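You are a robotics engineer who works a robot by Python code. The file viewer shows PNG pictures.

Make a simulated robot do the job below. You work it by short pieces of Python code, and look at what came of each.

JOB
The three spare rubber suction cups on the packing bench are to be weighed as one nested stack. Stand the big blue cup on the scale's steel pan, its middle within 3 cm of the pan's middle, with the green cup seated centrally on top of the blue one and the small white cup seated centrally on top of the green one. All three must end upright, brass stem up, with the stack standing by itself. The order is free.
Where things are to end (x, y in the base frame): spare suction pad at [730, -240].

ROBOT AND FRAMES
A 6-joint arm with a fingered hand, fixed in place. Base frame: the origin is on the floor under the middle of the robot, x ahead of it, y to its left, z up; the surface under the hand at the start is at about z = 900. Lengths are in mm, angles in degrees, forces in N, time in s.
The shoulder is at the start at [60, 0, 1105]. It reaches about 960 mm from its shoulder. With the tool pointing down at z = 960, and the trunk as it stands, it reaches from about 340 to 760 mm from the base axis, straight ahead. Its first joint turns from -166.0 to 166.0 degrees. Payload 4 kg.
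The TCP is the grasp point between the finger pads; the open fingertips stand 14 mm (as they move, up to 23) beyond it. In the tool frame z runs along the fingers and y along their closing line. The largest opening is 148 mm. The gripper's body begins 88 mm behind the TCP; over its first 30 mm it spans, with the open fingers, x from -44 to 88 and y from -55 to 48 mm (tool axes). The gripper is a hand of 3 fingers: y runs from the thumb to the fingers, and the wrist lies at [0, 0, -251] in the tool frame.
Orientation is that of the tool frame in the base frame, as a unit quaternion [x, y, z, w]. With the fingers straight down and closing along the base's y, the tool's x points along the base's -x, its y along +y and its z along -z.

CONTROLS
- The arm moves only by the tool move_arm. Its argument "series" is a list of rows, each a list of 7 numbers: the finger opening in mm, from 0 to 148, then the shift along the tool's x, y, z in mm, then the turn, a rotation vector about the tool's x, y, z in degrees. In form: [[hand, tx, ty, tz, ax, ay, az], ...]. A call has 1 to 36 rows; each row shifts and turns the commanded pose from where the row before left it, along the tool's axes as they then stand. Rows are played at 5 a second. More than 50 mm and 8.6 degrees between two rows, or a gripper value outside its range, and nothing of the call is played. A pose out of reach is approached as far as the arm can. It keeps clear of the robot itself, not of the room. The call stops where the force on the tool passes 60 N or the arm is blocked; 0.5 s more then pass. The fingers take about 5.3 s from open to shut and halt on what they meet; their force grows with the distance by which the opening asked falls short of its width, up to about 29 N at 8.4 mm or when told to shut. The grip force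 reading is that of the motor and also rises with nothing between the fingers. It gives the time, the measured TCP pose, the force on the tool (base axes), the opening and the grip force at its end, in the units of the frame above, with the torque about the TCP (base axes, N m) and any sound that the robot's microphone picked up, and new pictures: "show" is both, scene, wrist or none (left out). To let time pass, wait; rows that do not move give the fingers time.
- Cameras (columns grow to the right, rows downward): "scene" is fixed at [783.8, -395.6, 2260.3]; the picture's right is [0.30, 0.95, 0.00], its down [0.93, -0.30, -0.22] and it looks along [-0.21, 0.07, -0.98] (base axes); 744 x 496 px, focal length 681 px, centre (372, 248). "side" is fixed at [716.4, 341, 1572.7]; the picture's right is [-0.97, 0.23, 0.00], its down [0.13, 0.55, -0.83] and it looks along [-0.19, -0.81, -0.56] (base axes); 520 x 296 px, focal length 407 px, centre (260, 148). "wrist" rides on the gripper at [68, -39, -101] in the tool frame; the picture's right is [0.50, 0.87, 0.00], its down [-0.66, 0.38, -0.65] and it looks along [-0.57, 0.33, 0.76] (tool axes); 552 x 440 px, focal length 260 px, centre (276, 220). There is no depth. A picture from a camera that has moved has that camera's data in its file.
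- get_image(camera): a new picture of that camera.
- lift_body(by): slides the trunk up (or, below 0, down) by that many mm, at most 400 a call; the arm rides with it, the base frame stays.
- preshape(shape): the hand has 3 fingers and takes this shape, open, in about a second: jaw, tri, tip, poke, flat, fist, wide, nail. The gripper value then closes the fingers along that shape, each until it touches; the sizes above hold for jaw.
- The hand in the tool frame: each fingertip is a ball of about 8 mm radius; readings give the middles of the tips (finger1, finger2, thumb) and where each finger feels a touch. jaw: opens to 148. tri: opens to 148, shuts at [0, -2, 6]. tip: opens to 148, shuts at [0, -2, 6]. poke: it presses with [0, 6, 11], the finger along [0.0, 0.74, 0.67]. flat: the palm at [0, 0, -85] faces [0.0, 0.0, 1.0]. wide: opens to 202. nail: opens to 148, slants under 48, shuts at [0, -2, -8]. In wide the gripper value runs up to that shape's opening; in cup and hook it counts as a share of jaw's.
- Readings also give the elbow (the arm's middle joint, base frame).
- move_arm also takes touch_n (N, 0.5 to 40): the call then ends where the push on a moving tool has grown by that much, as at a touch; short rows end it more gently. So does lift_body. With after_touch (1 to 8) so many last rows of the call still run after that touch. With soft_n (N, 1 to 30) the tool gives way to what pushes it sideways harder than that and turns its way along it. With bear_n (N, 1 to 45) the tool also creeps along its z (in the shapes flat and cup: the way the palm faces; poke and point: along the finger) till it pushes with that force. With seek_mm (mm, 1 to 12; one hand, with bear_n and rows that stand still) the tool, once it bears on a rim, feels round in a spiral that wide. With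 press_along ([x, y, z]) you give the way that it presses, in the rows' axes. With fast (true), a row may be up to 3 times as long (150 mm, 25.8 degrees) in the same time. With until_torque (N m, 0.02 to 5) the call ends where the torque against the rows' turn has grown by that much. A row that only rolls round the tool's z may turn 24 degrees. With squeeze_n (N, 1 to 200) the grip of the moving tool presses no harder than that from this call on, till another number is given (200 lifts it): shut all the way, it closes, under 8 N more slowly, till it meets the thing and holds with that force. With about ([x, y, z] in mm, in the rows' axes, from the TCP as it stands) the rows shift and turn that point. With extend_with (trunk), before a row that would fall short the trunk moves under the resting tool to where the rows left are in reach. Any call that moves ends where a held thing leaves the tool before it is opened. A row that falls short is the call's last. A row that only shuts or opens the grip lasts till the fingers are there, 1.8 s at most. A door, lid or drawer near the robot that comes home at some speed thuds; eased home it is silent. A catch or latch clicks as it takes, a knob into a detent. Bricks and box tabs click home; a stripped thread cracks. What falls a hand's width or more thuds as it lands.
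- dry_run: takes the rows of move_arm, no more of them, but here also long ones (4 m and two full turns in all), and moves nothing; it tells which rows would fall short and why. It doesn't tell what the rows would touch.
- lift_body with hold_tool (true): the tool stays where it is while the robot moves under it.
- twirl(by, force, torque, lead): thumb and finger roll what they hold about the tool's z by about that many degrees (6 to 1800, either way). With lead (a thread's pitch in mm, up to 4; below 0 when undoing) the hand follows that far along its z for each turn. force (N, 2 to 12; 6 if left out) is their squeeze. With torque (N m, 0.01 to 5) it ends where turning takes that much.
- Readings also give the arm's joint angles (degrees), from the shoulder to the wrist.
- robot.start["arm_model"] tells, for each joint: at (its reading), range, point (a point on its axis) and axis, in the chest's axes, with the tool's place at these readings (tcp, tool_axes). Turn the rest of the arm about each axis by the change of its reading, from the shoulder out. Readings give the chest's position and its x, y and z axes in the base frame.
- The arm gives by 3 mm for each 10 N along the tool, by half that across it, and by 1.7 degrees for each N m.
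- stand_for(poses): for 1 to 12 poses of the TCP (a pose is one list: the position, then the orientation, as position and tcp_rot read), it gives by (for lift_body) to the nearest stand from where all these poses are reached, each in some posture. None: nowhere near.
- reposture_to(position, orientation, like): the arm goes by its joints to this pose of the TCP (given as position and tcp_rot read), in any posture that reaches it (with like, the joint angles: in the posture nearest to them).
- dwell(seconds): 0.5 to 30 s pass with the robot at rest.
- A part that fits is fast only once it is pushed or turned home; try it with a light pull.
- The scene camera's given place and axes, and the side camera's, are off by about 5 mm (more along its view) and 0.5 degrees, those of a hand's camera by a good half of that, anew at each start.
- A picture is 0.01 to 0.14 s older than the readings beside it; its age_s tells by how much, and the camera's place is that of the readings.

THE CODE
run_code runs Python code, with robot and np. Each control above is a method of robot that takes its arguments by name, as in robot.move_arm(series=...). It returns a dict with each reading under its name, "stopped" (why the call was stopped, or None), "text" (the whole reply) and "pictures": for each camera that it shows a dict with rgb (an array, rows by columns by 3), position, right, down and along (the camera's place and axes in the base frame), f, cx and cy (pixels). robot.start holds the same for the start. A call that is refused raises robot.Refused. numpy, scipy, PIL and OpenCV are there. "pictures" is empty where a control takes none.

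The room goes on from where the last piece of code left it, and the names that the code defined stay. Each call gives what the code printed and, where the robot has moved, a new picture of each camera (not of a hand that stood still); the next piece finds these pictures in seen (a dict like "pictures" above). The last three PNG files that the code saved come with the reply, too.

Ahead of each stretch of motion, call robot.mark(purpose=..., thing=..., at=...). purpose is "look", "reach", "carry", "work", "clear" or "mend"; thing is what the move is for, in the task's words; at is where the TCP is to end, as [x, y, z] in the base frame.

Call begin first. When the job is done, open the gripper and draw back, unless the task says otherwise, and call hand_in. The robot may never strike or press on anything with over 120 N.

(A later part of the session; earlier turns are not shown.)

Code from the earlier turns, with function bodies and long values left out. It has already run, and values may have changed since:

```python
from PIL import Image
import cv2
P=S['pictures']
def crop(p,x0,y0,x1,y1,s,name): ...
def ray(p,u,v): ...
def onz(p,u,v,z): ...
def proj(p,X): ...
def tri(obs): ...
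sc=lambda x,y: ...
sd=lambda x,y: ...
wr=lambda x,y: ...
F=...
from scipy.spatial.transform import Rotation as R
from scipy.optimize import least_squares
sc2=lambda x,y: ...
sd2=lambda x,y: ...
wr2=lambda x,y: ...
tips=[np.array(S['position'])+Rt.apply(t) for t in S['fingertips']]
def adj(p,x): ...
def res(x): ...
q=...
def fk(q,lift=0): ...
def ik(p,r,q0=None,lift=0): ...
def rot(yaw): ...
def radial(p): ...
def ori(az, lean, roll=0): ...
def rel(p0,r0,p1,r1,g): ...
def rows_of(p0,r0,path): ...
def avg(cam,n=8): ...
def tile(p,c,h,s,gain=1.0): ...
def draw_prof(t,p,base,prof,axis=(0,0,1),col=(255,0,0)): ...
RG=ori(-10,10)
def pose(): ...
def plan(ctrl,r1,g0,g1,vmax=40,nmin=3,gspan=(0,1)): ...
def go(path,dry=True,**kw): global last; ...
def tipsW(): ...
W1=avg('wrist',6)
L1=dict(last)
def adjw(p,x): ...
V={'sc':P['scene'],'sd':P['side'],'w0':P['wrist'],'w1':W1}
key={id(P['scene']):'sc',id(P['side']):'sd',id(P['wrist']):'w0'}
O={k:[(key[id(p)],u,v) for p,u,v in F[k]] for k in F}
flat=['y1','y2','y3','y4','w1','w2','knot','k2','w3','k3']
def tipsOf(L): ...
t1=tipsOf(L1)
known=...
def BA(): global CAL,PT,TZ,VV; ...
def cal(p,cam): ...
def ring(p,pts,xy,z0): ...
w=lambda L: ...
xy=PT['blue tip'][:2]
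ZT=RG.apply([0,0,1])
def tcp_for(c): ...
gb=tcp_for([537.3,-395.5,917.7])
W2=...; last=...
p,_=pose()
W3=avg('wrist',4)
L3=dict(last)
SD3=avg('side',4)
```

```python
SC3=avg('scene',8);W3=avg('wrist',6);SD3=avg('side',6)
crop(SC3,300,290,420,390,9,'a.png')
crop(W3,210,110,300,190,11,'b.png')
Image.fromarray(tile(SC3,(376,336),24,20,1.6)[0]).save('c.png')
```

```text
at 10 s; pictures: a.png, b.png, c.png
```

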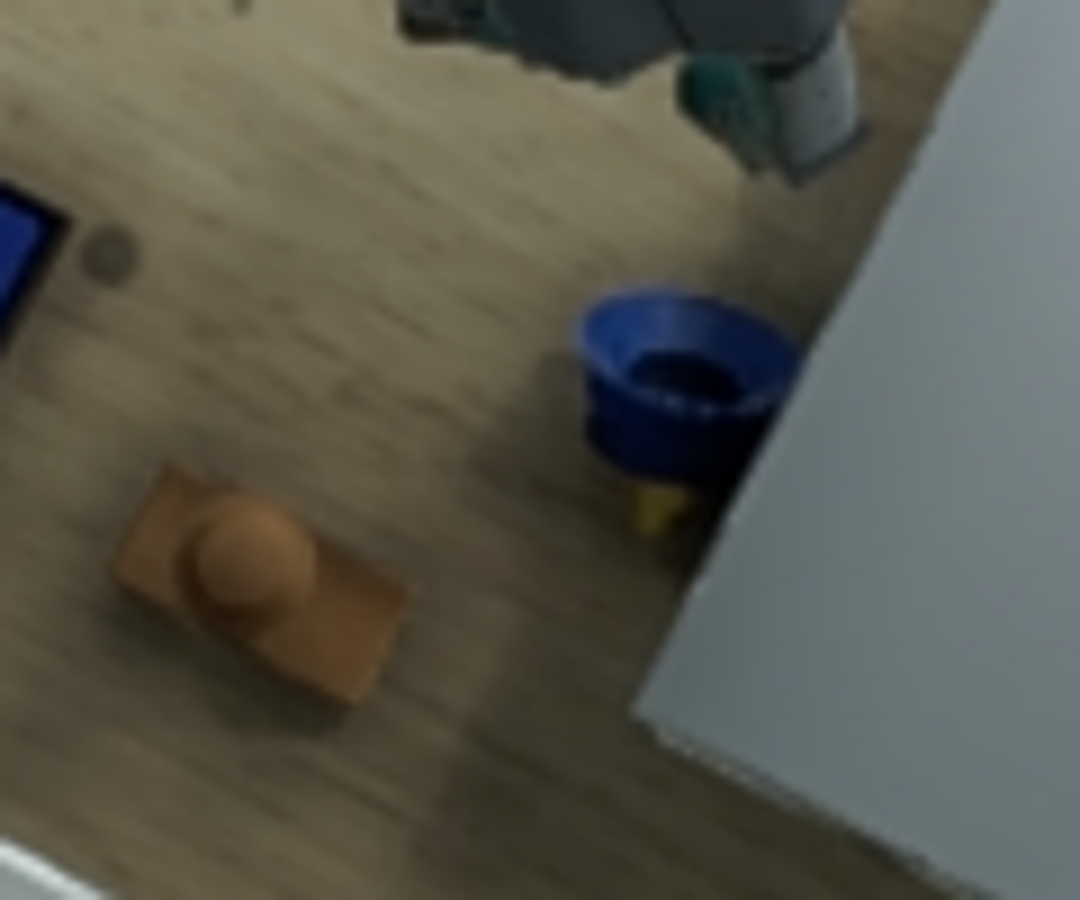

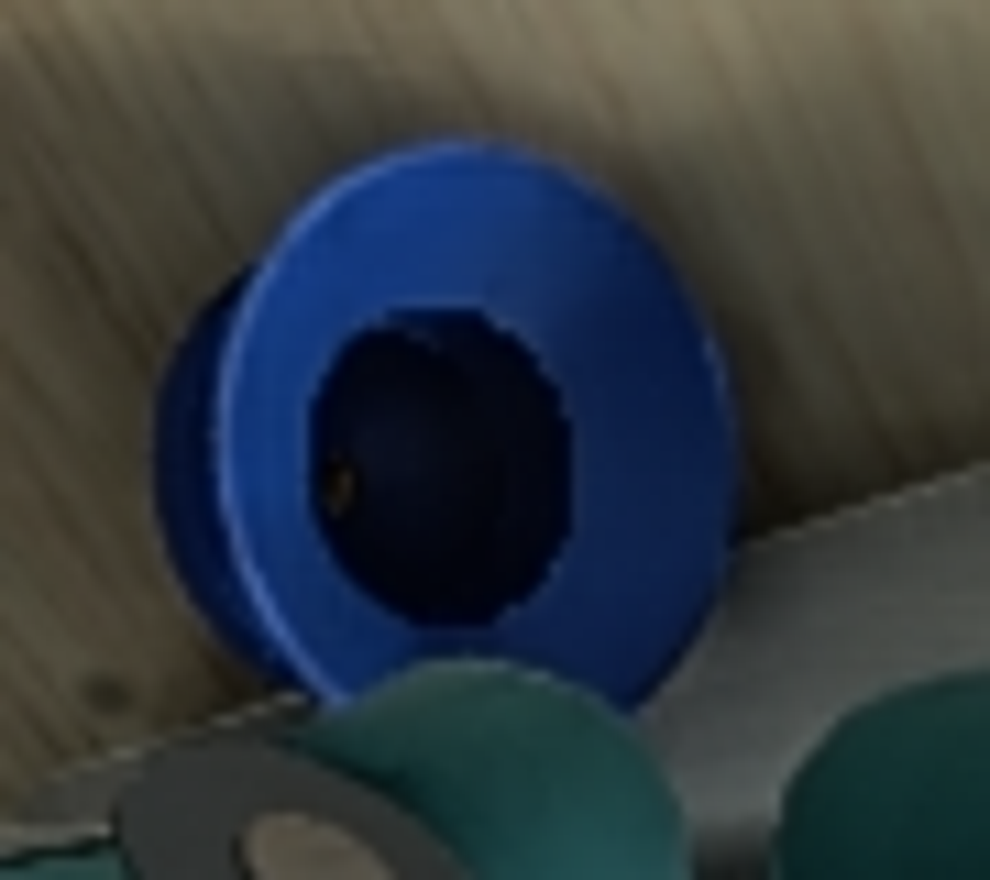

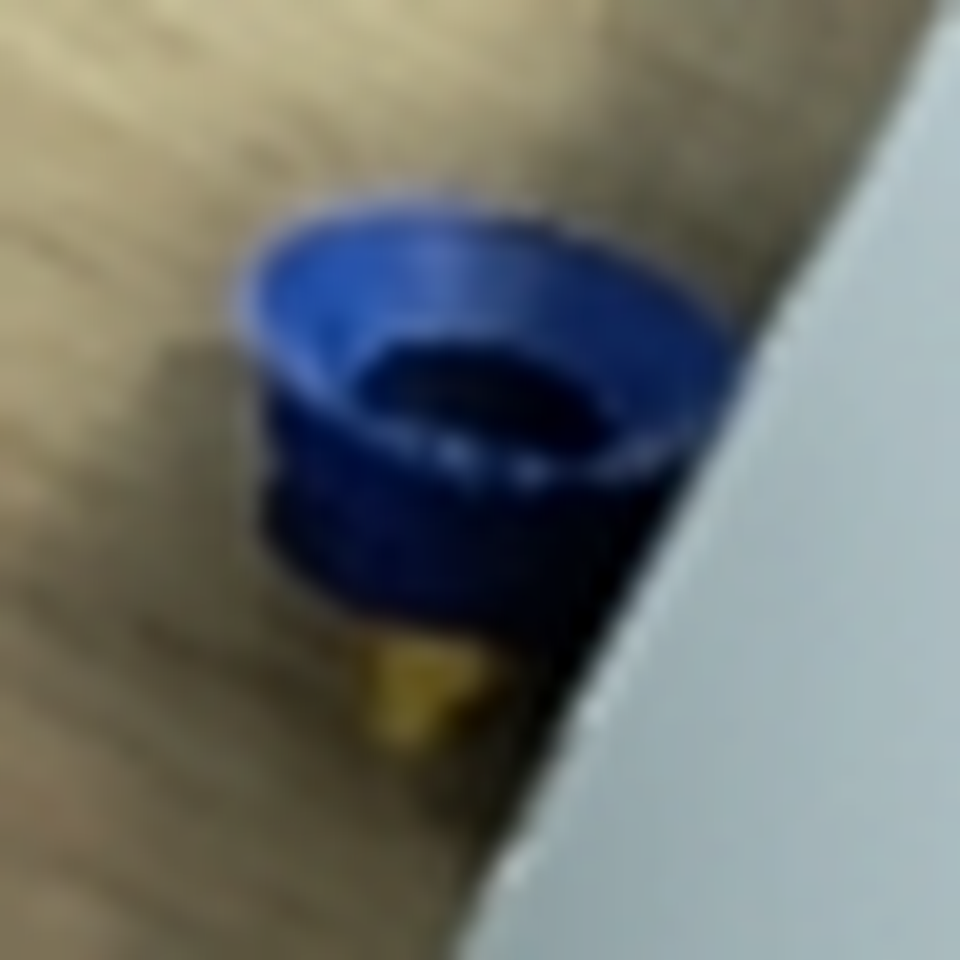

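```python
def axis_of(az,el): return np.array([np.cos(np.radians(el))*np.cos(np.radians(az)),np.cos(np.radians(el))*np.sin(np.radians(az)),np.sin(np.radians(el))])
def circ(base,a,r,z,n=360):
    a=np.array(a,float);a/=np.linalg.norm(a);e1=np.cross(a,[0.1,1,0.05]);e1/=np.linalg.norm(e1);e2=np.cross(a,e1)
    th=np.linspace(0,2*np.pi,n)[:,None]
    return np.array(base)+a*z+r*(np.cos(th)*e1+np.sin(th)*e2)
def cdist(p,base,a,r,z,pts):
    uv=proj(p,circ(base,a,r,z));out=[]
    for q in pts:
        i=np.argmin(((uv[:-1]+uv[1:])/2-q)[:,0]**2+((uv[:-1]+uv[1:])/2-q)[:,1]**2)
        d=uv[i+1]-uv[i];d/=np.linalg.norm(d)+1e-12;e=np.array(q)-uv[i]
        out.append(d[0]*e[1]-d[1]*e[0])
    return out
w3=cal(W3,'wrist');s3=cal(SC3,'scene');d3=cal(SD3,'side')
wl=[(210+x/11,110+y/11) for x,y in [(460,135),(330,183),(250,268),(215,430),(245,610),(315,708),(640,712),(728,560),(742,460),(705,310),(600,185)]]
sl_=[(352+x/20,312+y/20) for x,y in [(238,305),(300,220),(420,195),(600,240),(735,345),(530,485),(380,440),(660,470)]]
def f(x):
    a=axis_of(x[3],x[4])
    return cdist(w3,x[:3],a,24.9,0.3,wl)+cdist(s3,x[:3],a,24.9,0.3,sl_)+list(proj(s3,x[:3]+44*a)-[352+405/20,312+735/20])+list(.5*(proj(w3,x[:3]+x[5]*a)-[210+338/11,110+484/11]))
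o=least_squares(f,[660,-360,925,-30,-12,27]);print(o.x.round(1),np.round(o.fun,1))
cb=o.x[:3];ca=axis_of(*o.x[3:5]);print(ca,cb+44*ca)
PB=[(24.9,.3),(21.1,13.5),(20,23.5),(8.2,29.5),(8.2,35.5),(4.8,44)]
ims=[]
for p,h,s in((w3,40,7),(s3,20,14)):
    t=tile(p,proj(p,cb+15*ca),h,s,1.6);ims.append(draw_prof(t,p,cb,PB,ca))
Image.fromarray(np.hstack(ims)).save('a.png')
print('stamp knob',tri([(s3,300+255/9,290+552/9),(w3,116,152),(d3,204.5,173)]))
print('stamp block',[onz(s3,300+x/9,290+y/9,920).round() for x,y in [(168,465),(412,590),(355,708),(110,575)]])
print('housing lower edge',[onz(w3,u,v,z).round() for z in (905,) for u,v in [(210+735/11,110+552/11),(210+990/11,110+460/11),(210+50/11,110+778/11),(490,89)]])
print('pan',PT['p1'],PT['p2'])
print('ink pad',[onz(s3,u,v,912).round() for u,v in [(260,289),(308,314),(279,370),(229,344)]])
```

```text
[ 652.3 -352.2  928.6  -31.5  -37.1   27.1] [-0.7 -0.  -0.2  0.7 -0.3 -0.7 -0.9 -0.7 -0.9 -0.6 -0.4 -1.5 -0.6 -0.
  0.8  1.2 -0.5 -0.6  0.2  1.5 -1.5 -0.  -0.7]
[ 0.67943007 -0.41687214 -0.60381486] [ 682.22197119 -370.58651049  902.01016019]
stamp knob (array([ 668.9, -455.7,  966. ]), [array([0.1, 0.4]), array([-0.3,  0.1]), array([0.4, 0. ])])
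stamp block [array([ 640., -470.,  920.]), array([ 682., -428.,  920.]), array([ 702., -447.,  920.]), array([ 659., -489.,  920.])]
housing lower edge [array([ 670., -326.,  905.]), array([ 651., -308.,  905.]), array([ 726., -382.,  905.]), array([ 540., -197.,  905.])]
pan [ 584.45878409 -249.49676004  971.19800206] [ 723.21271937 -389.29246221  970.73969775]
ink pad [array([ 503., -552.,  912.]), array([ 581., -475.,  912.]), array([ 668., -560.,  912.]), array([ 590., -640.,  912.])]
at 10 s; pictures: a.png
```

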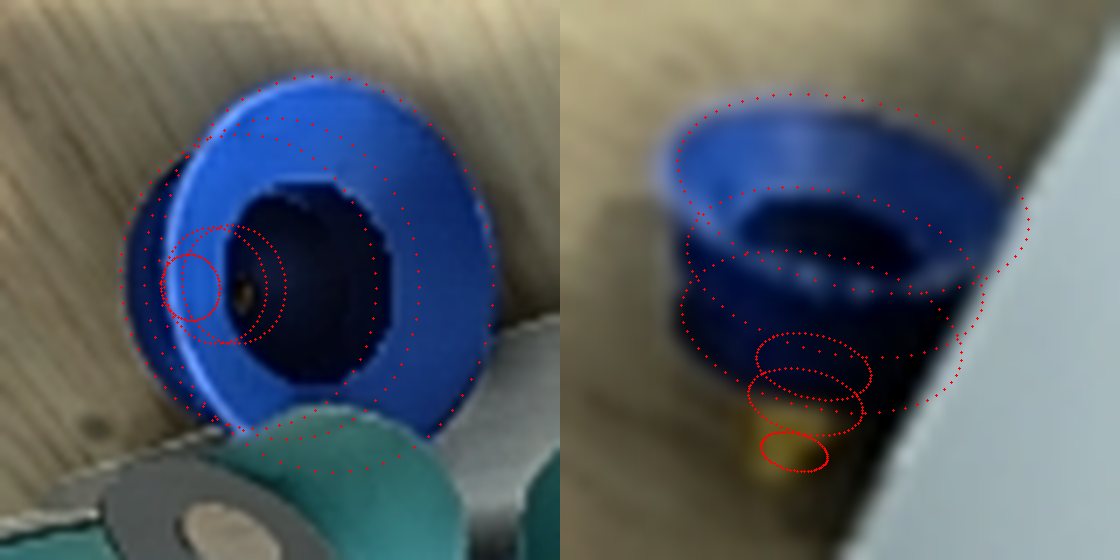

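```python
def toolcam(p,L):
    c=cal(p,'wrist');r=R.from_quat(L['tcp_rot']).inv();q=dict(c)
    q['position']=r.apply(c['position']-L['position'])
    for k in('right','down','along'): q[k]=r.apply(c[k])
    return q
TC=toolcam(W3,L3);print(TC['position'])
FD=np.array([[np.cos(np.radians(a)),np.sin(np.radians(a)),0] for a in (30,150,270)])
def kn(fi,u,v,hw):
    d=FD[fi];n=np.cross(d,[0,0,1]);o,r=ray(TC,u,v)
    if n@o<0:n=-n
    X=o+r*(hw-n@o)/(n@r);return round(X@d,1),round(X[2],1),round(float((X-o)@TC['along']))
for g,a,b,c,d in[(148,(482,195),(467,127),(77,193),(88,126)),(76,(466,196),(402.5,149),(82,194),(168.5,161)),(37.4,(419,202),(357,164),(128,199),(209,177)),(13.3,(379,210),(321,181),(167,207),(240,188))]:
    print(g,'k1',kn(0,*a,10),kn(2,*c,10),'k2',kn(0,*b,9),kn(2,*d,9))
crop(W3,120,150,440,340,3,'a.png')
crop(SD3,200,100,300,215,8,'b.png')
```

```text
[  70.15294415  -39.60800187 -102.84667651]
148 k1 (np.float64(67.0), np.float64(-49.1), 66) (np.float64(64.7), np.float64(-46.9), 68) k2 (np.float64(79.1), np.float64(-17.9), 86) (np.float64(77.4), np.float64(-15.7), 88)
76 k1 (np.float64(64.2), np.float64(-47.5), 68) (np.float64(63.7), np.float64(-46.6), 69) k2 (np.float64(59.8), np.float64(-14.0), 95) (np.float64(50.5), np.float64(-14.9), 97)
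37.4 k1 (np.float64(54.0), np.float64(-43.4), 74) (np.float64(54.0), np.float64(-42.2), 75) k2 (np.float64(43.5), np.float64(-10.4), 103) (np.float64(34.8), np.float64(-13.4), 104)
13.3 k1 (np.float64(43.4), np.float64(-40.5), 80) (np.float64(43.6), np.float64(-39.4), 81) k2 (np.float64(28.0), np.float64(-10.7), 108) (np.float64(21.5), np.float64(-11.3), 110)
at 10 s; pictures: a.png, b.png
```

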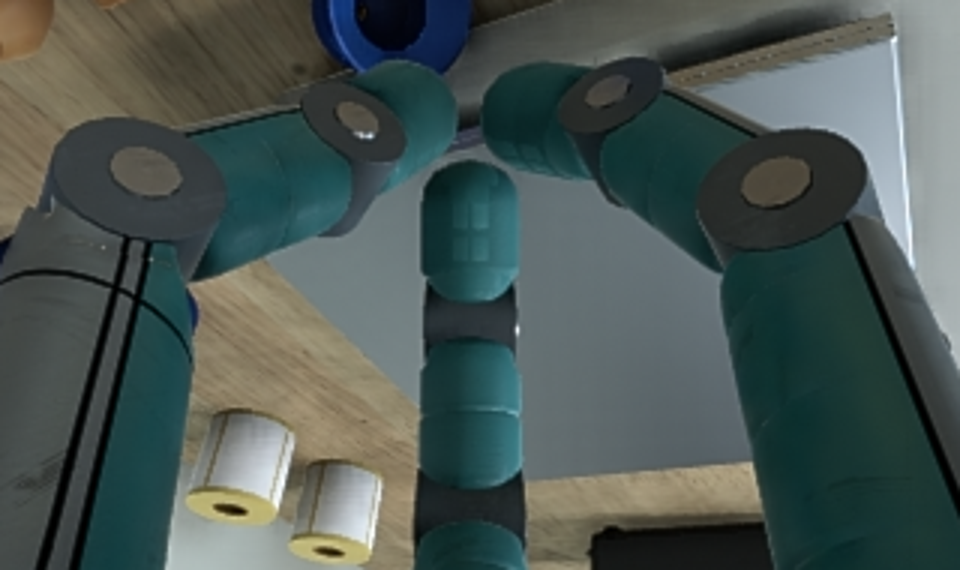

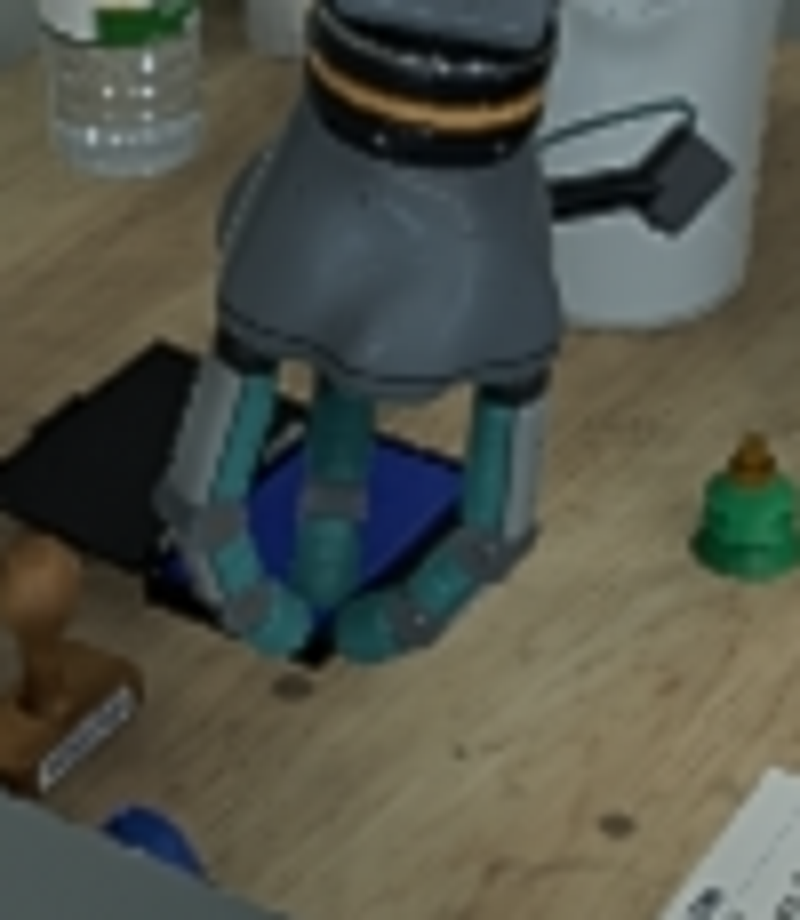

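```python
import time
GS=[0,13.3,37.4,76,148]
def hand_pts(g):
    gs=np.broadcast_to(g,3);pts=[];rad=[]
    for i in range(3):
        g=gs[i];I=lambda a:np.interp(g,GS,a)
        ch_=np.array([[g/2+7.7,6],[I([24,30,43.5,60,79] if i<2 else [16,22,35,50.5,78]),I([-9,-10,-10,-13,-17] if i<2 else [-12,-12,-13,-15,-17])],[I([38,43.5,54,64,66]),I([-39,-40,-43,-47,-48])],[36,-90],[30,-136]])
        rr=[7.7,9.5,11,12,14]
        for j in range(4):
            for t in (0,1/3,2/3):
                q=ch_[j]*(1-t)+ch_[j+1]*t;pts.append(FD[i]*q[0]+[0,0,q[1]]);rad.append(rr[j]*(1-t)+rr[j+1]*t)
    pts.append([74,-43,-112]);rad.append(20)
    return np.array(pts),np.array(rad)
def sdbox(X,c,h,yaw):
    q=np.abs((X-c)@R.from_euler('z',yaw,degrees=True).as_matrix())-h
    return np.linalg.norm(np.maximum(q,0),axis=-1)+np.minimum(q.max(-1),0)
def env(X):
    return {'scale':sdbox(X,np.array([734.2,-238.4,936]),np.array([114.3,98.5,35.3]),45),'table':X[...,2]-TZ,
     'stamp':np.minimum(sdbox(X,np.array([671,-458.5,910]),np.array([30,14,11]),45),np.linalg.norm(X-np.stack([X[...,0]*0+670,X[...,0]*0-457,np.clip(X[...,2],910,966)],-1),axis=-1)-14),
     'ink':sdbox(X,np.array([585.5,-557,907]),np.array([55,62,8]),45)}
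def clear(p,r,g):
    h,rad=hand_pts(g);X=p+r.apply(h)
    return {k:round(float((v-rad).min()),1) for k,v in env(X).items()}
PV=np.array([(25,0),(25,1.3),(15.5,8),(21.1,13.5),(15,18.5),(20,23.5),(7.8,29.5),(7.8,35.5),(4.8,35.5),(4.8,44),(-1,44),(-1,27),(13.5,22),(13.5,6.5),(23.5,0)],float)
PC=np.array([(25,0),(25,2),(19.5,5),(19.5,24),(7.8,29.5),(7.8,35.5),(4.8,35.5),(4.8,44),(-1,44),(-1,25),(17,22),(17,4),(22.5,0)],float)
def cupsd(X,base,a,PP):
    d=X-base;z=d@a;rv=d-z[...,None]*a;r=np.linalg.norm(rv,axis=-1);q=np.stack([r,z],-1)[...,None,:]
    A=PP;B=np.roll(PP,-1,0);t=np.clip(((q-A)*(B-A)).sum(-1)/((B-A)**2).sum(-1),0,1);e=q-(A+t[...,None]*(B-A))
    dd=np.linalg.norm(e,axis=-1);i=dd.argmin(-1);dm=np.take_along_axis(dd,i[...,None],-1)[...,0]
    e=np.take_along_axis(e,i[...,None,None],-2)[...,0,:]/(dm[...,None]+1e-9)
    return dm,e[...,:1]*rv/(r[...,None]+1e-9)+e[...,1:]*a
# refit with the resting constraint and a free scene offset
def f(x):
    a=axis_of(x[3],x[4]);so=x[6:8]
    return cdist(w3,x[:3],a,24.6,0.3,wl)+cdist(w3,x[:3],a,20,23.5,[(210+153/11,110+470/11),(210+190/11,110+600/11)])+cdist(s3,x[:3],a,24.6,0.3,np.array(sl_)+so)+list(proj(s3,x[:3]+44*a)-so-[352+405/20,312+725/20])+list(.5*(proj(w3,x[:3]+x[5]*a)-[210+338/11,110+484/11]))+list(so*.3)+[x[2]+44*a[2]-4.8*np.cos(np.radians(x[4]))-TZ]
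o=least_squares(f,[652,-352,928,-30,-35,27,0,0]);print(o.x.round(1),np.round(o.fun,1))
cb=o.x[:3];ca=axis_of(*o.x[3:5])
rs=np.arange(44,8,-.5)
def tripod(p,Rm,PP,cb,ca):
    T=p+(FD[:,None,:]*rs[None,:,None]+[0,0,6])@Rm.T
    d,n=cupsd(T,cb,ca,PP);hit=d<7.2
    if not hit.any(1).all() or hit[:,0].any(): return None
    i=hit.argmax(1);k=np.arange(3);N=-n[k,i];Cc=T[k,i]+7.2*N
    f=Wb@Cc;f=f[:,None,:]-Cc[None];f/=np.linalg.norm(f,axis=-1,keepdims=True)
    ang=np.degrees(np.arccos(np.clip((f*N).sum(-1),-1,1))).max(1).min()
    return ang,rs[i],Cc
Wb=np.array([(i,j,12-i-j) for i in range(1,11) for j in range(1,12-i)])/12
rng=np.random.default_rng(0);out=[];t0=time.time();n=0
while time.time()-t0<40:
    n+=1
    az,ln,ro=rng.uniform(-30,90),rng.uniform(10,50),rng.uniform(-60,60)
    r=ori(az,ln,ro);c=cb+15*ca+rng.uniform([-10,-12,-3],[10,6,14]);p=c-r.apply([0,0,6]);Rm=r.as_matrix()
    a=tripod(p,Rm,PV,cb,ca)
    if a is None or a[0]>35 or np.ptp(a[1])>6: continue
    b=tripod(p,Rm,PC,cb,ca)
    if b is None or b[0]>35: continue
    cl=clear(p,r,2*(a[1].max()+4-7.7))
    if min(cl.values())<2: continue
    out.append((max(a[0],b[0]),az,ln,ro,c,a,b,cl))
out.sort(key=lambda x:x[0]);print(n,len(out))
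def cupco(X): d=X-cb;z=d@ca;return np.stack([np.linalg.norm(d-z[:,None]*ca,axis=1),z],1).round().tolist()
for x in out[:14]: print(np.round(x[:4]),x[4].round(),x[5][1],x[6][1],cupco(x[5][2]),x[7])
```

```text
[ 650.  -352.1  931.7  -30.2  -37.9   28.8    1.3   -1.6] [-0.7 -0.2 -0.3  0.7 -0.3 -0.7 -0.4  0.1 -0.1  0.  -0.1  0.3 -0.1 -0.
 -0.2 -0.3  0.1 -0.3 -0.1  0.4 -0.2  0.4 -0.7 -0.  -0.5  0.4 -0.5  0.2]
120624 0
at 10 s; pictures: none, as the robot has not moved
```

```python
Z=np.array([0,0,1.])
def U(az): return axis_of(az,0)
apex=cb+ca*(cb[2]-TZ)/-ca[2];print(apex)
def flip_pose(apex,az,el):
    # lip centre for cup axis elevation el (-37 lying ... 90 upright), no slip
    u=U(az)
    def loc(el,rad,ax): e=np.radians(el);return rad*(-np.sin(e)*u+np.cos(e)*Z)+ax*(np.cos(e)*u+np.sin(e)*Z)
    piv=apex-u*20/np.sin(np.radians(37))
    if el<=-12: c=piv-loc(el,-20,23.5)
    else: c=piv-loc(-12,-20,23.5)+loc(-12,-25,0)-loc(el,-25,0)
    return c,loc
def hand_for(M,az,lean,third,g,side=0):
    # third finger on the mouth side; M = middle of the two other tips
    ro={0:30,1:150,2:-90}[third]
    r=R.from_rotvec(U(az)*np.radians(side))*ori(az,lean,ro)
    return M-r.apply(-FD[third]*(g/2+7.7)/2+[0,0,6]),r
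for third in (0,2):
  for az in (-5,5,15,25):
    for lean in (15,25,35):
        cl=[];cc=[]
        for el in (-37,-12,10,30,50,70):
            c,loc=flip_pose(apex,az,el);M=c+loc(el,25.5,9.5)
            p,r=hand_for(M,az,lean,third,16);cl.append(clear(p,r,16))
            h,rad=hand_pts(16);d=cupsd(p+r.apply(h),c,axis_of(az,el),PV)[0]-rad;cc.append(round(d[third*12:third*12+12].min()))
            if el==-37:q=ik(p,r,last['joint angles'])
        print(third,az,lean,{k:min(c[k] for c in cl) for k in cl[0]},cc,q,ik(p,r,last['joint angles'])[1])
```

```text
[ 684.45244809 -372.1172532   900.69619351]
0 -5 15 {'scale': -7.9, 'table': 12.4, 'stamp': 30.4, 'ink': 82.8} [6, 7, 6, 7, 9, 12] (array([  34.3,   56.4,    0. ,   59. , -154.4,  -60.6,   42.1]), 0.0) 0.0
0 -5 25 {'scale': -5.7, 'table': 8.5, 'stamp': 32.0, 'ink': 83.2} [4, 7, 6, 6, 8, 11] (array([  36.2,   51.6,    0. ,   72.8, -147.3,  -41.8,   24. ]), 0.0) 0.0
0 -5 35 {'scale': -3.0, 'table': 5.0, 'stamp': 34.1, 'ink': 83.5} [4, 6, 7, 6, 7, 9] (array([  38.2,   49.1,    0. ,   83.2, -124.6,  -28.9,   -6. ]), 0.0) 0.0
0 5 15 {'scale': -3.5, 'table': 12.4, 'stamp': 28.1, 'ink': 68.4} [6, 7, 6, 7, 9, 12] (array([  35.5,   58.2,    0. ,   55.1, -150.5,  -65.4,   31.7]), 0.0) 0.0
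0 5 25 {'scale': 0.2, 'table': 8.5, 'stamp': 27.5, 'ink': 67.6} [4, 7, 6, 6, 8, 11] (array([  38. ,   53.7,    0. ,   68.1, -141.7,  -49.2,   13.4]), 0.0) 0.0
0 5 35 {'scale': 3.5, 'table': 5.0, 'stamp': 27.4, 'ink': 66.7} [4, 6, 7, 6, 7, 9] (array([  40.5,   51.6,    0. ,   77.7, -122.8,  -39.4,  -11.4]), 0.0) 0.0
0 15 15 {'scale': 2.2, 'table': 12.4, 'stamp': 25.0, 'ink': 55.0} [6, 7, 6, 7, 9, 12] (array([  36.4,   60.6,    0. ,   49.7, -146.8,  -71.6,   22.8]), 0.0) 0.0
0 15 25 {'scale': 6.4, 'table': 8.5, 'stamp': 24.8, 'ink': 53.7} [4, 7, 6, 6, 8, 11] (array([  39.3,   56.6,    0. ,   61.7, -137.7,  -58.1,    5.9]), 0.0) 0.0
0 15 35 {'scale': 9.4, 'table': 5.0, 'stamp': 22.4, 'ink': 51.6} [4, 6, 7, 6, 7, 9] (array([  42.2,   54.9,    0. ,   70.2, -122.2,  -50.7,  -13.9]), 0.0) 0.0
0 25 15 {'scale': 8.1, 'table': 12.4, 'stamp': 20.7, 'ink': 41.6} [6, 7, 6, 7, 9, 12] (array([  37.2,   64.1,    0. ,   42.2, -143. ,  -79.5,   15.6]), 0.0) 0.0
0 25 25 {'scale': 12.2, 'table': 8.5, 'stamp': 19.2, 'ink': 40.3} [4, 7, 6, 6, 8, 11] (array([  40.4,   60.5,    0. ,   53.2, -134.4,  -68.5,    0.8]), 0.0) 0.0
0 25 35 {'scale': 15.1, 'table': 5.0, 'stamp': 18.0, 'ink': 39.5} [4, 6, 7, 6, 7, 9] (array([  43.4,   59.2,    0. ,   60.5, -121.6,  -63.1,  -14.6]), 0.0) 0.0
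2 -5 15 {'scale': -7.9, 'table': 12.4, 'stamp': 29.9, 'ink': 79.1} [6, 7, 6, 7, 9, 12] (array([  34.3,   56.4,    0. ,   59. , -154.4,  -60.6,  162.1]), 0.0) 0.0
2 -5 25 {'scale': -5.7, 'table': 8.5, 'stamp': 31.2, 'ink': 79.4} [4, 7, 6, 6, 8, 11] (array([  36.2,   51.5,    0. ,   72.8, -147.3,  -41.8,  144. ]), 0.0) 0.0
2 -5 35 {'scale': -3.0, 'table': 5.0, 'stamp': 32.8, 'ink': 79.6} [4, 6, 7, 6, 7, 9] (array([  38.2,   49.1,    0. ,   83.2, -124.6,  -28.9,  114. ]), 0.0) 0.0
2 5 15 {'scale': -3.5, 'table': 12.4, 'stamp': 27.5, 'ink': 63.7} [6, 7, 6, 7, 9, 12] (array([  35.5,   58.1,    0. ,   55.2, -150.5,  -65.3,  151.6]), 0.0) 0.0
2 5 25 {'scale': 0.2, 'table': 8.5, 'stamp': 27.0, 'ink': 63.2} [4, 7, 6, 6, 8, 11] (array([  38. ,   53.7,    0. ,   68.1, -141.7,  -49.2,  133.4]), 0.0) 0.0
2 5 35 {'scale': 3.5, 'table': 5.0, 'stamp': 26.9, 'ink': 62.7} [4, 6, 7, 6, 7, 9] (array([  40.5,   51.6,    0. ,   77.7, -122.8,  -39.4,  108.6]), 0.0) 0.0
2 15 15 {'scale': 2.2, 'table': 12.4, 'stamp': 23.4, 'ink': 51.1} [6, 7, 6, 7, 9, 12] (array([  36.4,   60.6,    0. ,   49.7, -146.8,  -71.5,  142.8]), 0.0) 0.0
2 15 25 {'scale': 6.4, 'table': 8.5, 'stamp': 23.6, 'ink': 49.9} [4, 7, 6, 6, 8, 11] (array([  39.3,   56.6,    0. ,   61.7, -137.7,  -58.1,  125.8]), 0.0) 0.0
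2 15 35 {'scale': 9.4, 'table': 5.0, 'stamp': 22.4, 'ink': 48.5} [4, 6, 7, 6, 7, 9] (array([  42.2,   54.9,    0. ,   70.2, -122.2,  -50.7,  106.1]), 0.0) 0.0
2 25 15 {'scale': 8.1, 'table': 12.4, 'stamp': 18.4, 'ink': 42.4} [6, 7, 6, 7, 9, 12] (array([  37.2,   64.1,    0. ,   42.3, -143.1,  -79.5,  135.6]), 0.0) 0.0
2 25 25 {'scale': 12.2, 'table': 8.5, 'stamp': 17.3, 'ink': 41.2} [4, 7, 6, 6, 8, 11] (array([  40.4,   60.5,    0. ,   53.2, -134.4,  -68.5,  120.8]), 0.0) 0.0
2 25 35 {'scale': 15.1, 'table': 5.0, 'stamp': 16.1, 'ink': 39.8} [4, 6, 7, 6, 7, 9] (array([  43.4,   59.2,    0. ,   60.5, -121.6,  -63.1,  105.4]), 0.0) 0.0
at 10 s; pictures: none, as the robot has not moved
```

```python
R1=rot(-40)
T2=np.array([-71,41,6.])
def tip2_tcp(t,r=R1): return np.array(t,float)-r.apply(T2)
def pathclear(path,lag=0):
    cl=[clear(p,r,path[max(i-lag,0)][2]) for i,(p,r,g) in enumerate(path)]
    return {k:min(c[k] for c in cl) for k in cl[0]}
tin=cb+4*U(-30)-6*Z;print(tin)
pre=tip2_tcp(tin+38*Z-10*U(-30));print(pre)
path=plan([[pre[0],pre[1],1030],pre],R1,14,148,nmin=25,gspan=(0,.9))
print(pathclear(path),pathclear(path,4))
robot.mark(purpose='mend',thing='big blue cup',at=tip2_tcp(tin).round(1).tolist())
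if min(pathclear(path).values())>6:
    go(path,squeeze_n=200);print(tipsW())
    W4=avg('wrist',4);L4=dict(last);SC4=avg('scene',4)
    ims=[]
    for p,h,s in((cal(W4,'wrist'),50,6),(cal(SC4,'scene'),25,12)):
        t=tile(p,proj(p,cb+[0,0,10]),h,s,1.6);ims.append(draw_prof(t,p,cb,PB,ca))
    Image.fromarray(np.hstack(ims)).save('a.png')
```

```text
[ 653.42646619 -354.06746869  925.74169946]
[ 564.02276469 -334.83737057  969.74169946]
{'scale': 19.0, 'table': 55.3, 'stamp': 89.1, 'ink': 106.4} {'scale': 21.7, 'table': 55.3, 'stamp': 90.7, 'ink': 107.2}
clock: 15.4
position: [564.0, -334.8, 968.2]
tcp_rot: [0.343, 0.939, 0.001, 0.001]
ft_force: [0.5, -0.7, -0.5]
torque: [-0.02, -0.05, -0.05]
gripper_width: 147.0
gripper_force: 0.0
shape: jaw
fingertips: [[71.0, 40.7, 7.2], [-71.2, 40.9, 6.1], [-0.6, -81.2, 5.6]]
joint angles: [33.7, 47.4, 0.0, 72.3, -160.3, -70.7, 115.8]
elbow: [319.4, -175.1, 1344.5]
joints allow a turn about the tool's z of: [50.0, -280.0]
trunk travel left (down, up): [-536.0, 54.0]
chest position: [1.9, -1.0, 1103.5]
chest axes: [[1.0, 0.0, -0.0006], [0.0, 1.0, 0.0004], [0.0006, -0.0004, 1.0]]
[[ 536.  -257.9  961. ]
 [ 644.8 -349.4  962.3]
 [ 512.1 -397.3  962.4]]
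at 15 s; pictures: scene, wrist, side, a.png
```

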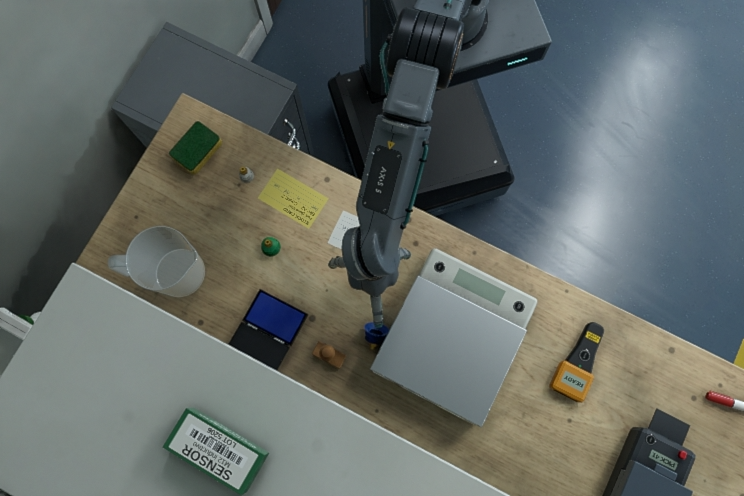

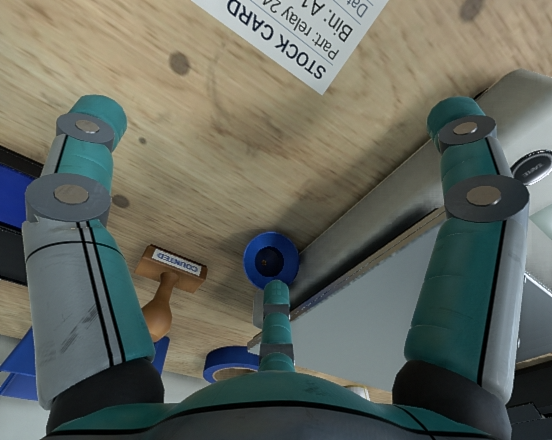

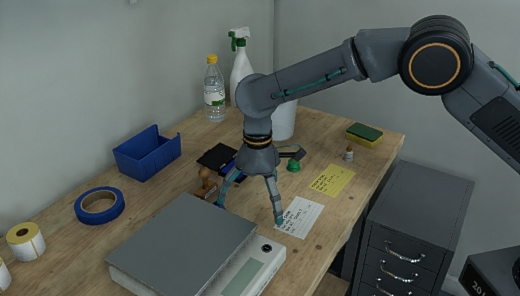

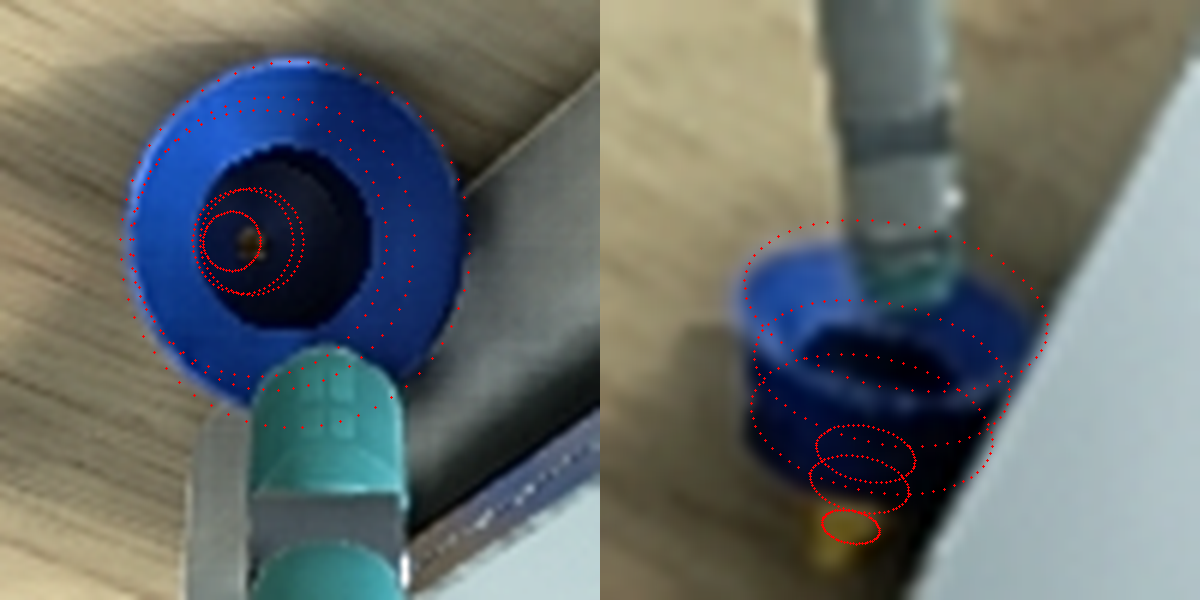

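```python
cb=np.array([651.5,-353.2,930.]);apex=np.array([686,-373.2,TZ])
tin=cb+3.5*U(-30)-5.5*Z
robot.mark(purpose='mend',thing='big blue cup',at=tip2_tcp(apex+36.5*U(208)+[0,0,24]).round(1).tolist())
go(plan([tip2_tcp(tin+12*Z-5*U(-30)),tip2_tcp(tin)],R1,148,148,vmax=9),touch_n=3)
print(tipsW())
W5=robot.get_image(camera='wrist')['pictures']['wrist']
if not last['stopped']:
    ctrl=[tip2_tcp(apex+41.5*U(179)+[0,0,24]),tip2_tcp(apex+36.5*U(208)+[0,0,24])]
    path=plan(ctrl,R1,148,148,vmax=6);print(pathclear(path))
    go(path,touch_n=4);print(tipsW())
W6=avg('wrist',4);SC6=avg('scene',4)
Image.fromarray(np.hstack([tile(W5,(276,285),50,4,1.5)[0],tile(W6,(276,285),50,4,1.5)[0],tile(SC6,(366,336),40,5,1.5)[0]])).save('a.png')
```

```text
clock: 17.6
position: [574.9, -340.3, 932.2]
tcp_rot: [0.343, 0.939, 0.001, 0.001]
ft_force: [0.1, 0.3, 0.1]
torque: [-0.01, 0.03, -0.02]
gripper_width: 147.0
gripper_force: 0.1
shape: jaw
fingertips: [[71.0, 40.7, 7.2], [-71.2, 40.9, 6.1], [-0.6, -81.2, 5.6]]
joint angles: [33.6, 51.9, 0.0, 70.0, -161.2, -68.0, 114.9]
elbow: [334.7, -182.1, 1315.3]
joints allow a turn about the tool's z of: [50.0, -280.0]
trunk travel left (down, up): [-536.0, 54.0]
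chest position: [2.0, -1.0, 1103.5]
chest axes: [[1.0, 0.0, -0.0007], [0.0, 1.0, 0.0004], [0.0007, -0.0004, 1.0]]
[[ 546.9 -263.4  925. ]
 [ 655.7 -354.9  926.3]
 [ 523.  -402.8  926.4]]
{'scale': 16.8, 'table': 16.3, 'stamp': 39.4, 'ink': 60.6}
clock: 20.2
position: [571.9, -378.5, 929.8]
tcp_rot: [0.343, 0.939, 0.001, 0.001]
ft_force: [-0.2, 0.9, 0.0]
torque: [-0.01, 0.01, 0.03]
gripper_width: 147.0
gripper_force: 0.0
shape: jaw
fingertips: [[71.0, 40.7, 7.2], [-71.2, 40.9, 6.1], [-0.6, -81.2, 5.6]]
joint angles: [36.4, 55.2, 0.0, 63.3, -159.8, -72.1, 113.5]
elbow: [335.4, -204.4, 1296.0]
joints allow a turn about the tool's z of: [50.0, -280.0]
trunk travel left (down, up): [-536.0, 54.0]
chest position: [1.9, -1.1, 1103.5]
chest axes: [[1.0, 0.0, -0.0007], [0.0, 1.0, 0.0004], [0.0007, -0.0004, 1.0]]
[[ 543.9 -301.6  922.6]
 [ 652.7 -393.1  923.9]
 [ 520.  -441.   924. ]]
at 21 s; pictures: scene, wrist, side, a.png
```

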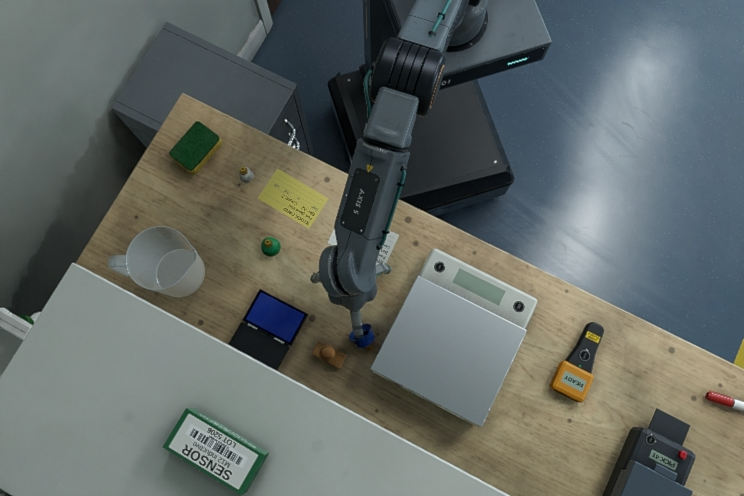

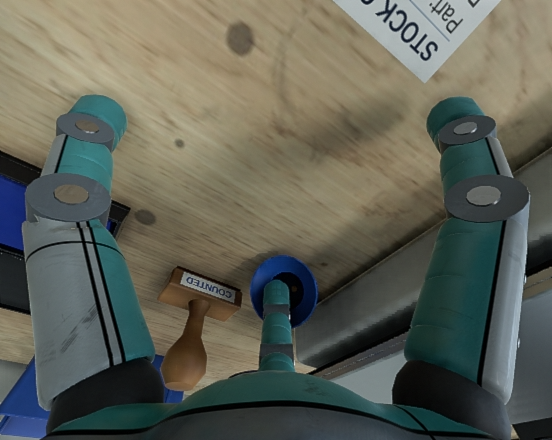

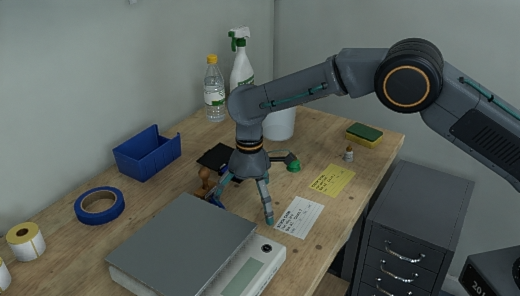

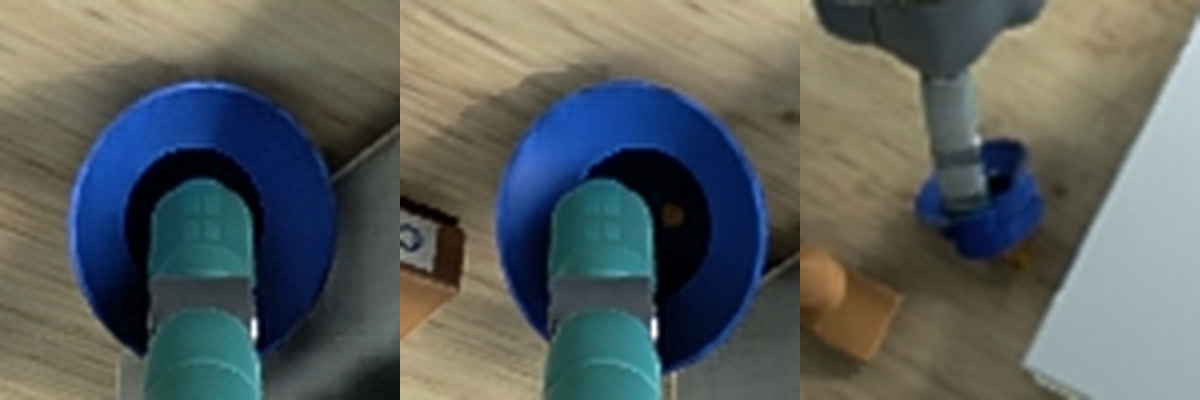

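```python
L6=dict(last)
def edgepts(p,c,h,col,s=4):
    x0=int(c[0])-h;y0=int(c[1])-h
    im=np.array(Image.fromarray(p['rgb']).crop((x0,y0,x0+2*h,y0+2*h)).resize((2*h*s,2*h*s),Image.BICUBIC)).astype(float)
    r,g,b=im[...,0],im[...,1],im[...,2]
    if col=='blue': m=(b>1.3*g+2)&(b>1.5*r)
    elif col=='green': m=(g>1.25*b)&(g>1.45*r)
    m=m.astype(np.uint8);n,lab,st,_=cv2.connectedComponentsWithStats(m)
    m=(lab==1+np.argmax(st[1:,4])).astype(np.uint8)
    cs,_=cv2.findContours(m,cv2.RETR_EXTERNAL,cv2.CHAIN_APPROX_NONE)
    return (max(cs,key=len)[::6,0,:]+.5)/s+[x0,y0]
def sil(p,base,a,prof,pts):
    D=[]
    for r,z in prof:
        uv=proj(p,circ(base,a,r,z,73));A=uv[:-1];B=uv[1:];q=pts[:,None,:]
        t=np.clip(((q-A)*(B-A)).sum(-1)/((B-A)**2).sum(-1),0,1);e=q-(A+t[...,None]*(B-A));dd=np.linalg.norm(e,axis=-1)
        cr=(B-A)[None,:,0]*(q-A)[...,1]-(B-A)[None,:,1]*(q-A)[...,0]
        ins=(cr>0).all(1)|(cr<0).all(1)
        D.append(np.where(ins,-1,1)*dd.min(1))
    return np.min(D,0)
BODY={'blue':[(24.9,0),(24.9,1.2),(21.1,13.5),(20,23.5)]}
def fit_lying(W,x0,SC=None):
    w=cal(W,'wrist');pts=edgepts(W,proj(w,x0[:3]),70,'blue')
    def f(x):
        a=axis_of(x[3],x[4])
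        return np.r_[sil(w,x[:3],a,BODY['blue'],pts),[x[2]+44*a[2]-4.8*np.cos(np.radians(x[4]))-TZ]*3]
    o=least_squares(f,x0,loss='cauchy',f_scale=2);o=least_squares(f,o.x,loss='cauchy',f_scale=.5)
    print(o.x.round(1),np.median(np.abs(o.fun)).round(2))
    a=axis_of(*o.x[3:5]);ims=[]
    for p,h,s in((w,60,5),)+(((cal(SC,'scene'),25,12),) if SC else ()):
        t=tile(p,proj(p,o.x[:3]+10*a),h,s,1.6);ims.append(draw_prof(t,p,o.x[:3],PB,a))
    Image.fromarray(np.hstack(ims)).save('a.png')
    return o.x
fit_lying(W5,[651.5,-353,930,-30,-36])
x6=fit_lying(W6,[648,-385,930,17,-36],SC6)
```

```text
[ 652.1 -352.4  927.9  -29.7  -31.9] 0.5
[ 651.3 -385.1  928.8   15.5  -39. ] 0.42
at 21 s; pictures: a.png
```

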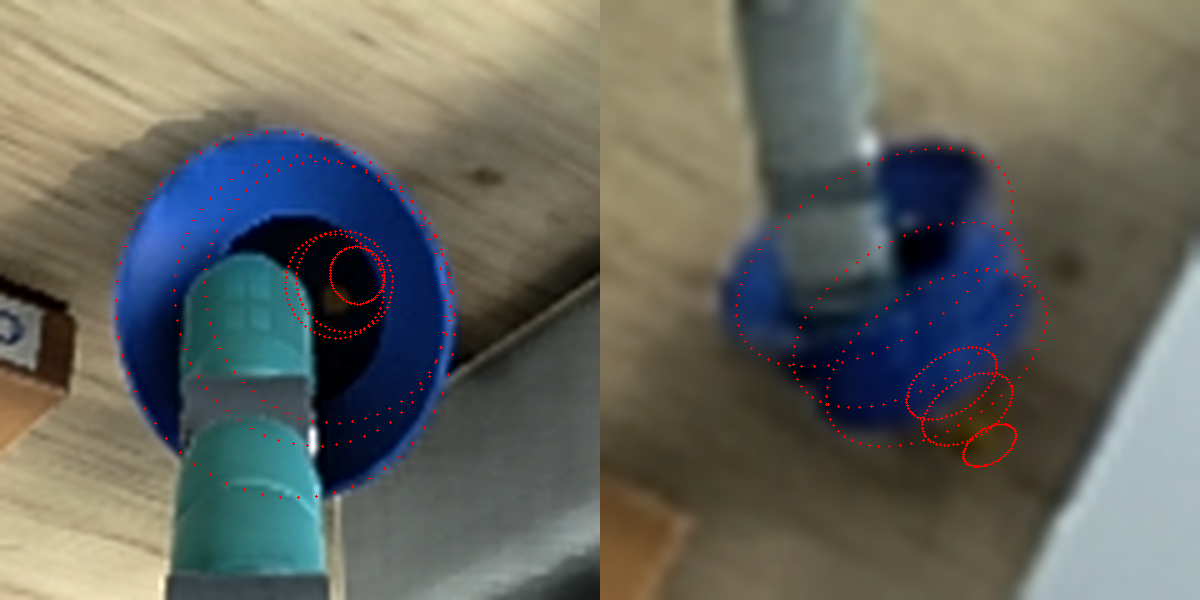

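```python
def loc(az,el,rad,ax):
    e=np.radians(el);u=U(az);return rad*(-np.sin(e)*u+np.cos(e)*Z)+ax*(np.cos(e)*u+np.sin(e)*Z)
cb=np.array([650.8,-385.5,929]);azc=16;elc=-35;ca=axis_of(azc,elc)
M=cb+loc(azc,elc,26.5,10)
pf,RF=hand_for(M+32*Z+2*U(azc),azc,25,2,16);print(M,pf)
p,_=pose()
path=plan([p+[-22,-1,30],p+[-15,0,85],pf+[-25,0,35],pf],RF,148,16,nmin=30,gspan=(.17,.97))
print(pathclear(path),pathclear(path,3))
def cupclear(path,cb,ca,lag=0):
    o=[]
    for i,(p,r,g) in enumerate(path):
        h,rad=hand_pts(path[max(i-lag,0)][2]);o.append(round((cupsd(p+r.apply(h),cb,ca,PV)[0]-rad).min()))
    return o
print(cupclear(path,cb,ca),cupclear(path,cb,ca,3))
robot.mark(purpose='mend',thing='big blue cup',at=hand_for(M,azc,25,2,16)[0].round(1).tolist())
if min(pathclear(path,3).values())>6 and min(cupclear(path,cb,ca)[5:])>3:
    go(path);print(tipsW())
    W7=avg('wrist',4);SC7=avg('scene',4);L7=dict(last)
    x7=fit_lying(W7,[*cb,azc,elc],SC7)
```

```text
[ 673.28515687 -379.05248502  944.97176481] [ 665.93128794 -381.161173    979.09205818]
{'scale': 12.6, 'table': 15.6, 'stamp': 37.5, 'ink': 60.2} {'scale': 7.7, 'table': 15.6, 'stamp': 35.2, 'ink': 60.2}
[-1, 1, 4, 7, 11, 18, 25, 33, 41, 49, 57, 64, 68, 70, 70, 68, 66, 64, 61, 58, 54, 50, 45, 39, 31, 25, 20, 16, 13, 13] [-1, 1, 4, 7, 11, 16, 21, 27, 35, 44, 52, 60, 65, 68, 68, 68, 66, 65, 63, 60, 57, 53, 49, 43, 36, 29, 23, 19, 16, 14]
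clock: 27.2
position: [666.3, -378.9, 979.8]
tcp_rot: [0.585, 0.783, 0.171, 0.127]
ft_force: [0.2, 0.8, 0.8]
torque: [0.0, -0.02, -0.01]
gripper_width: 15.9
gripper_force: 0.0
shape: jaw
fingertips: [[6.1, 1.8, 1.1], [-6.3, 1.4, 0.5], [0.2, -9.2, 1.4]]
joint angles: [38.9, 56.3, 0.0, 56.0, -137.6, -65.4, 130.5]
elbow: [332.7, -219.7, 1290.2]
joints allow a turn about the tool's z of: [40.0, -300.0]
trunk travel left (down, up): [-536.0, 54.0]
chest position: [1.9, -1.2, 1103.5]
chest axes: [[1.0, 0.0, -0.0007], [0.0, 1.0, 0.0005], [0.0007, -0.0005, 1.0]]
[[ 666.6 -372.5  979.6]
 [ 669.5 -384.5  979.9]
 [ 658.8 -380.9  974.7]]
[ 649.7 -385.6  929.1   15.7  -34.1] 0.16
at 27 s; pictures: scene, wrist, side, a.png
```

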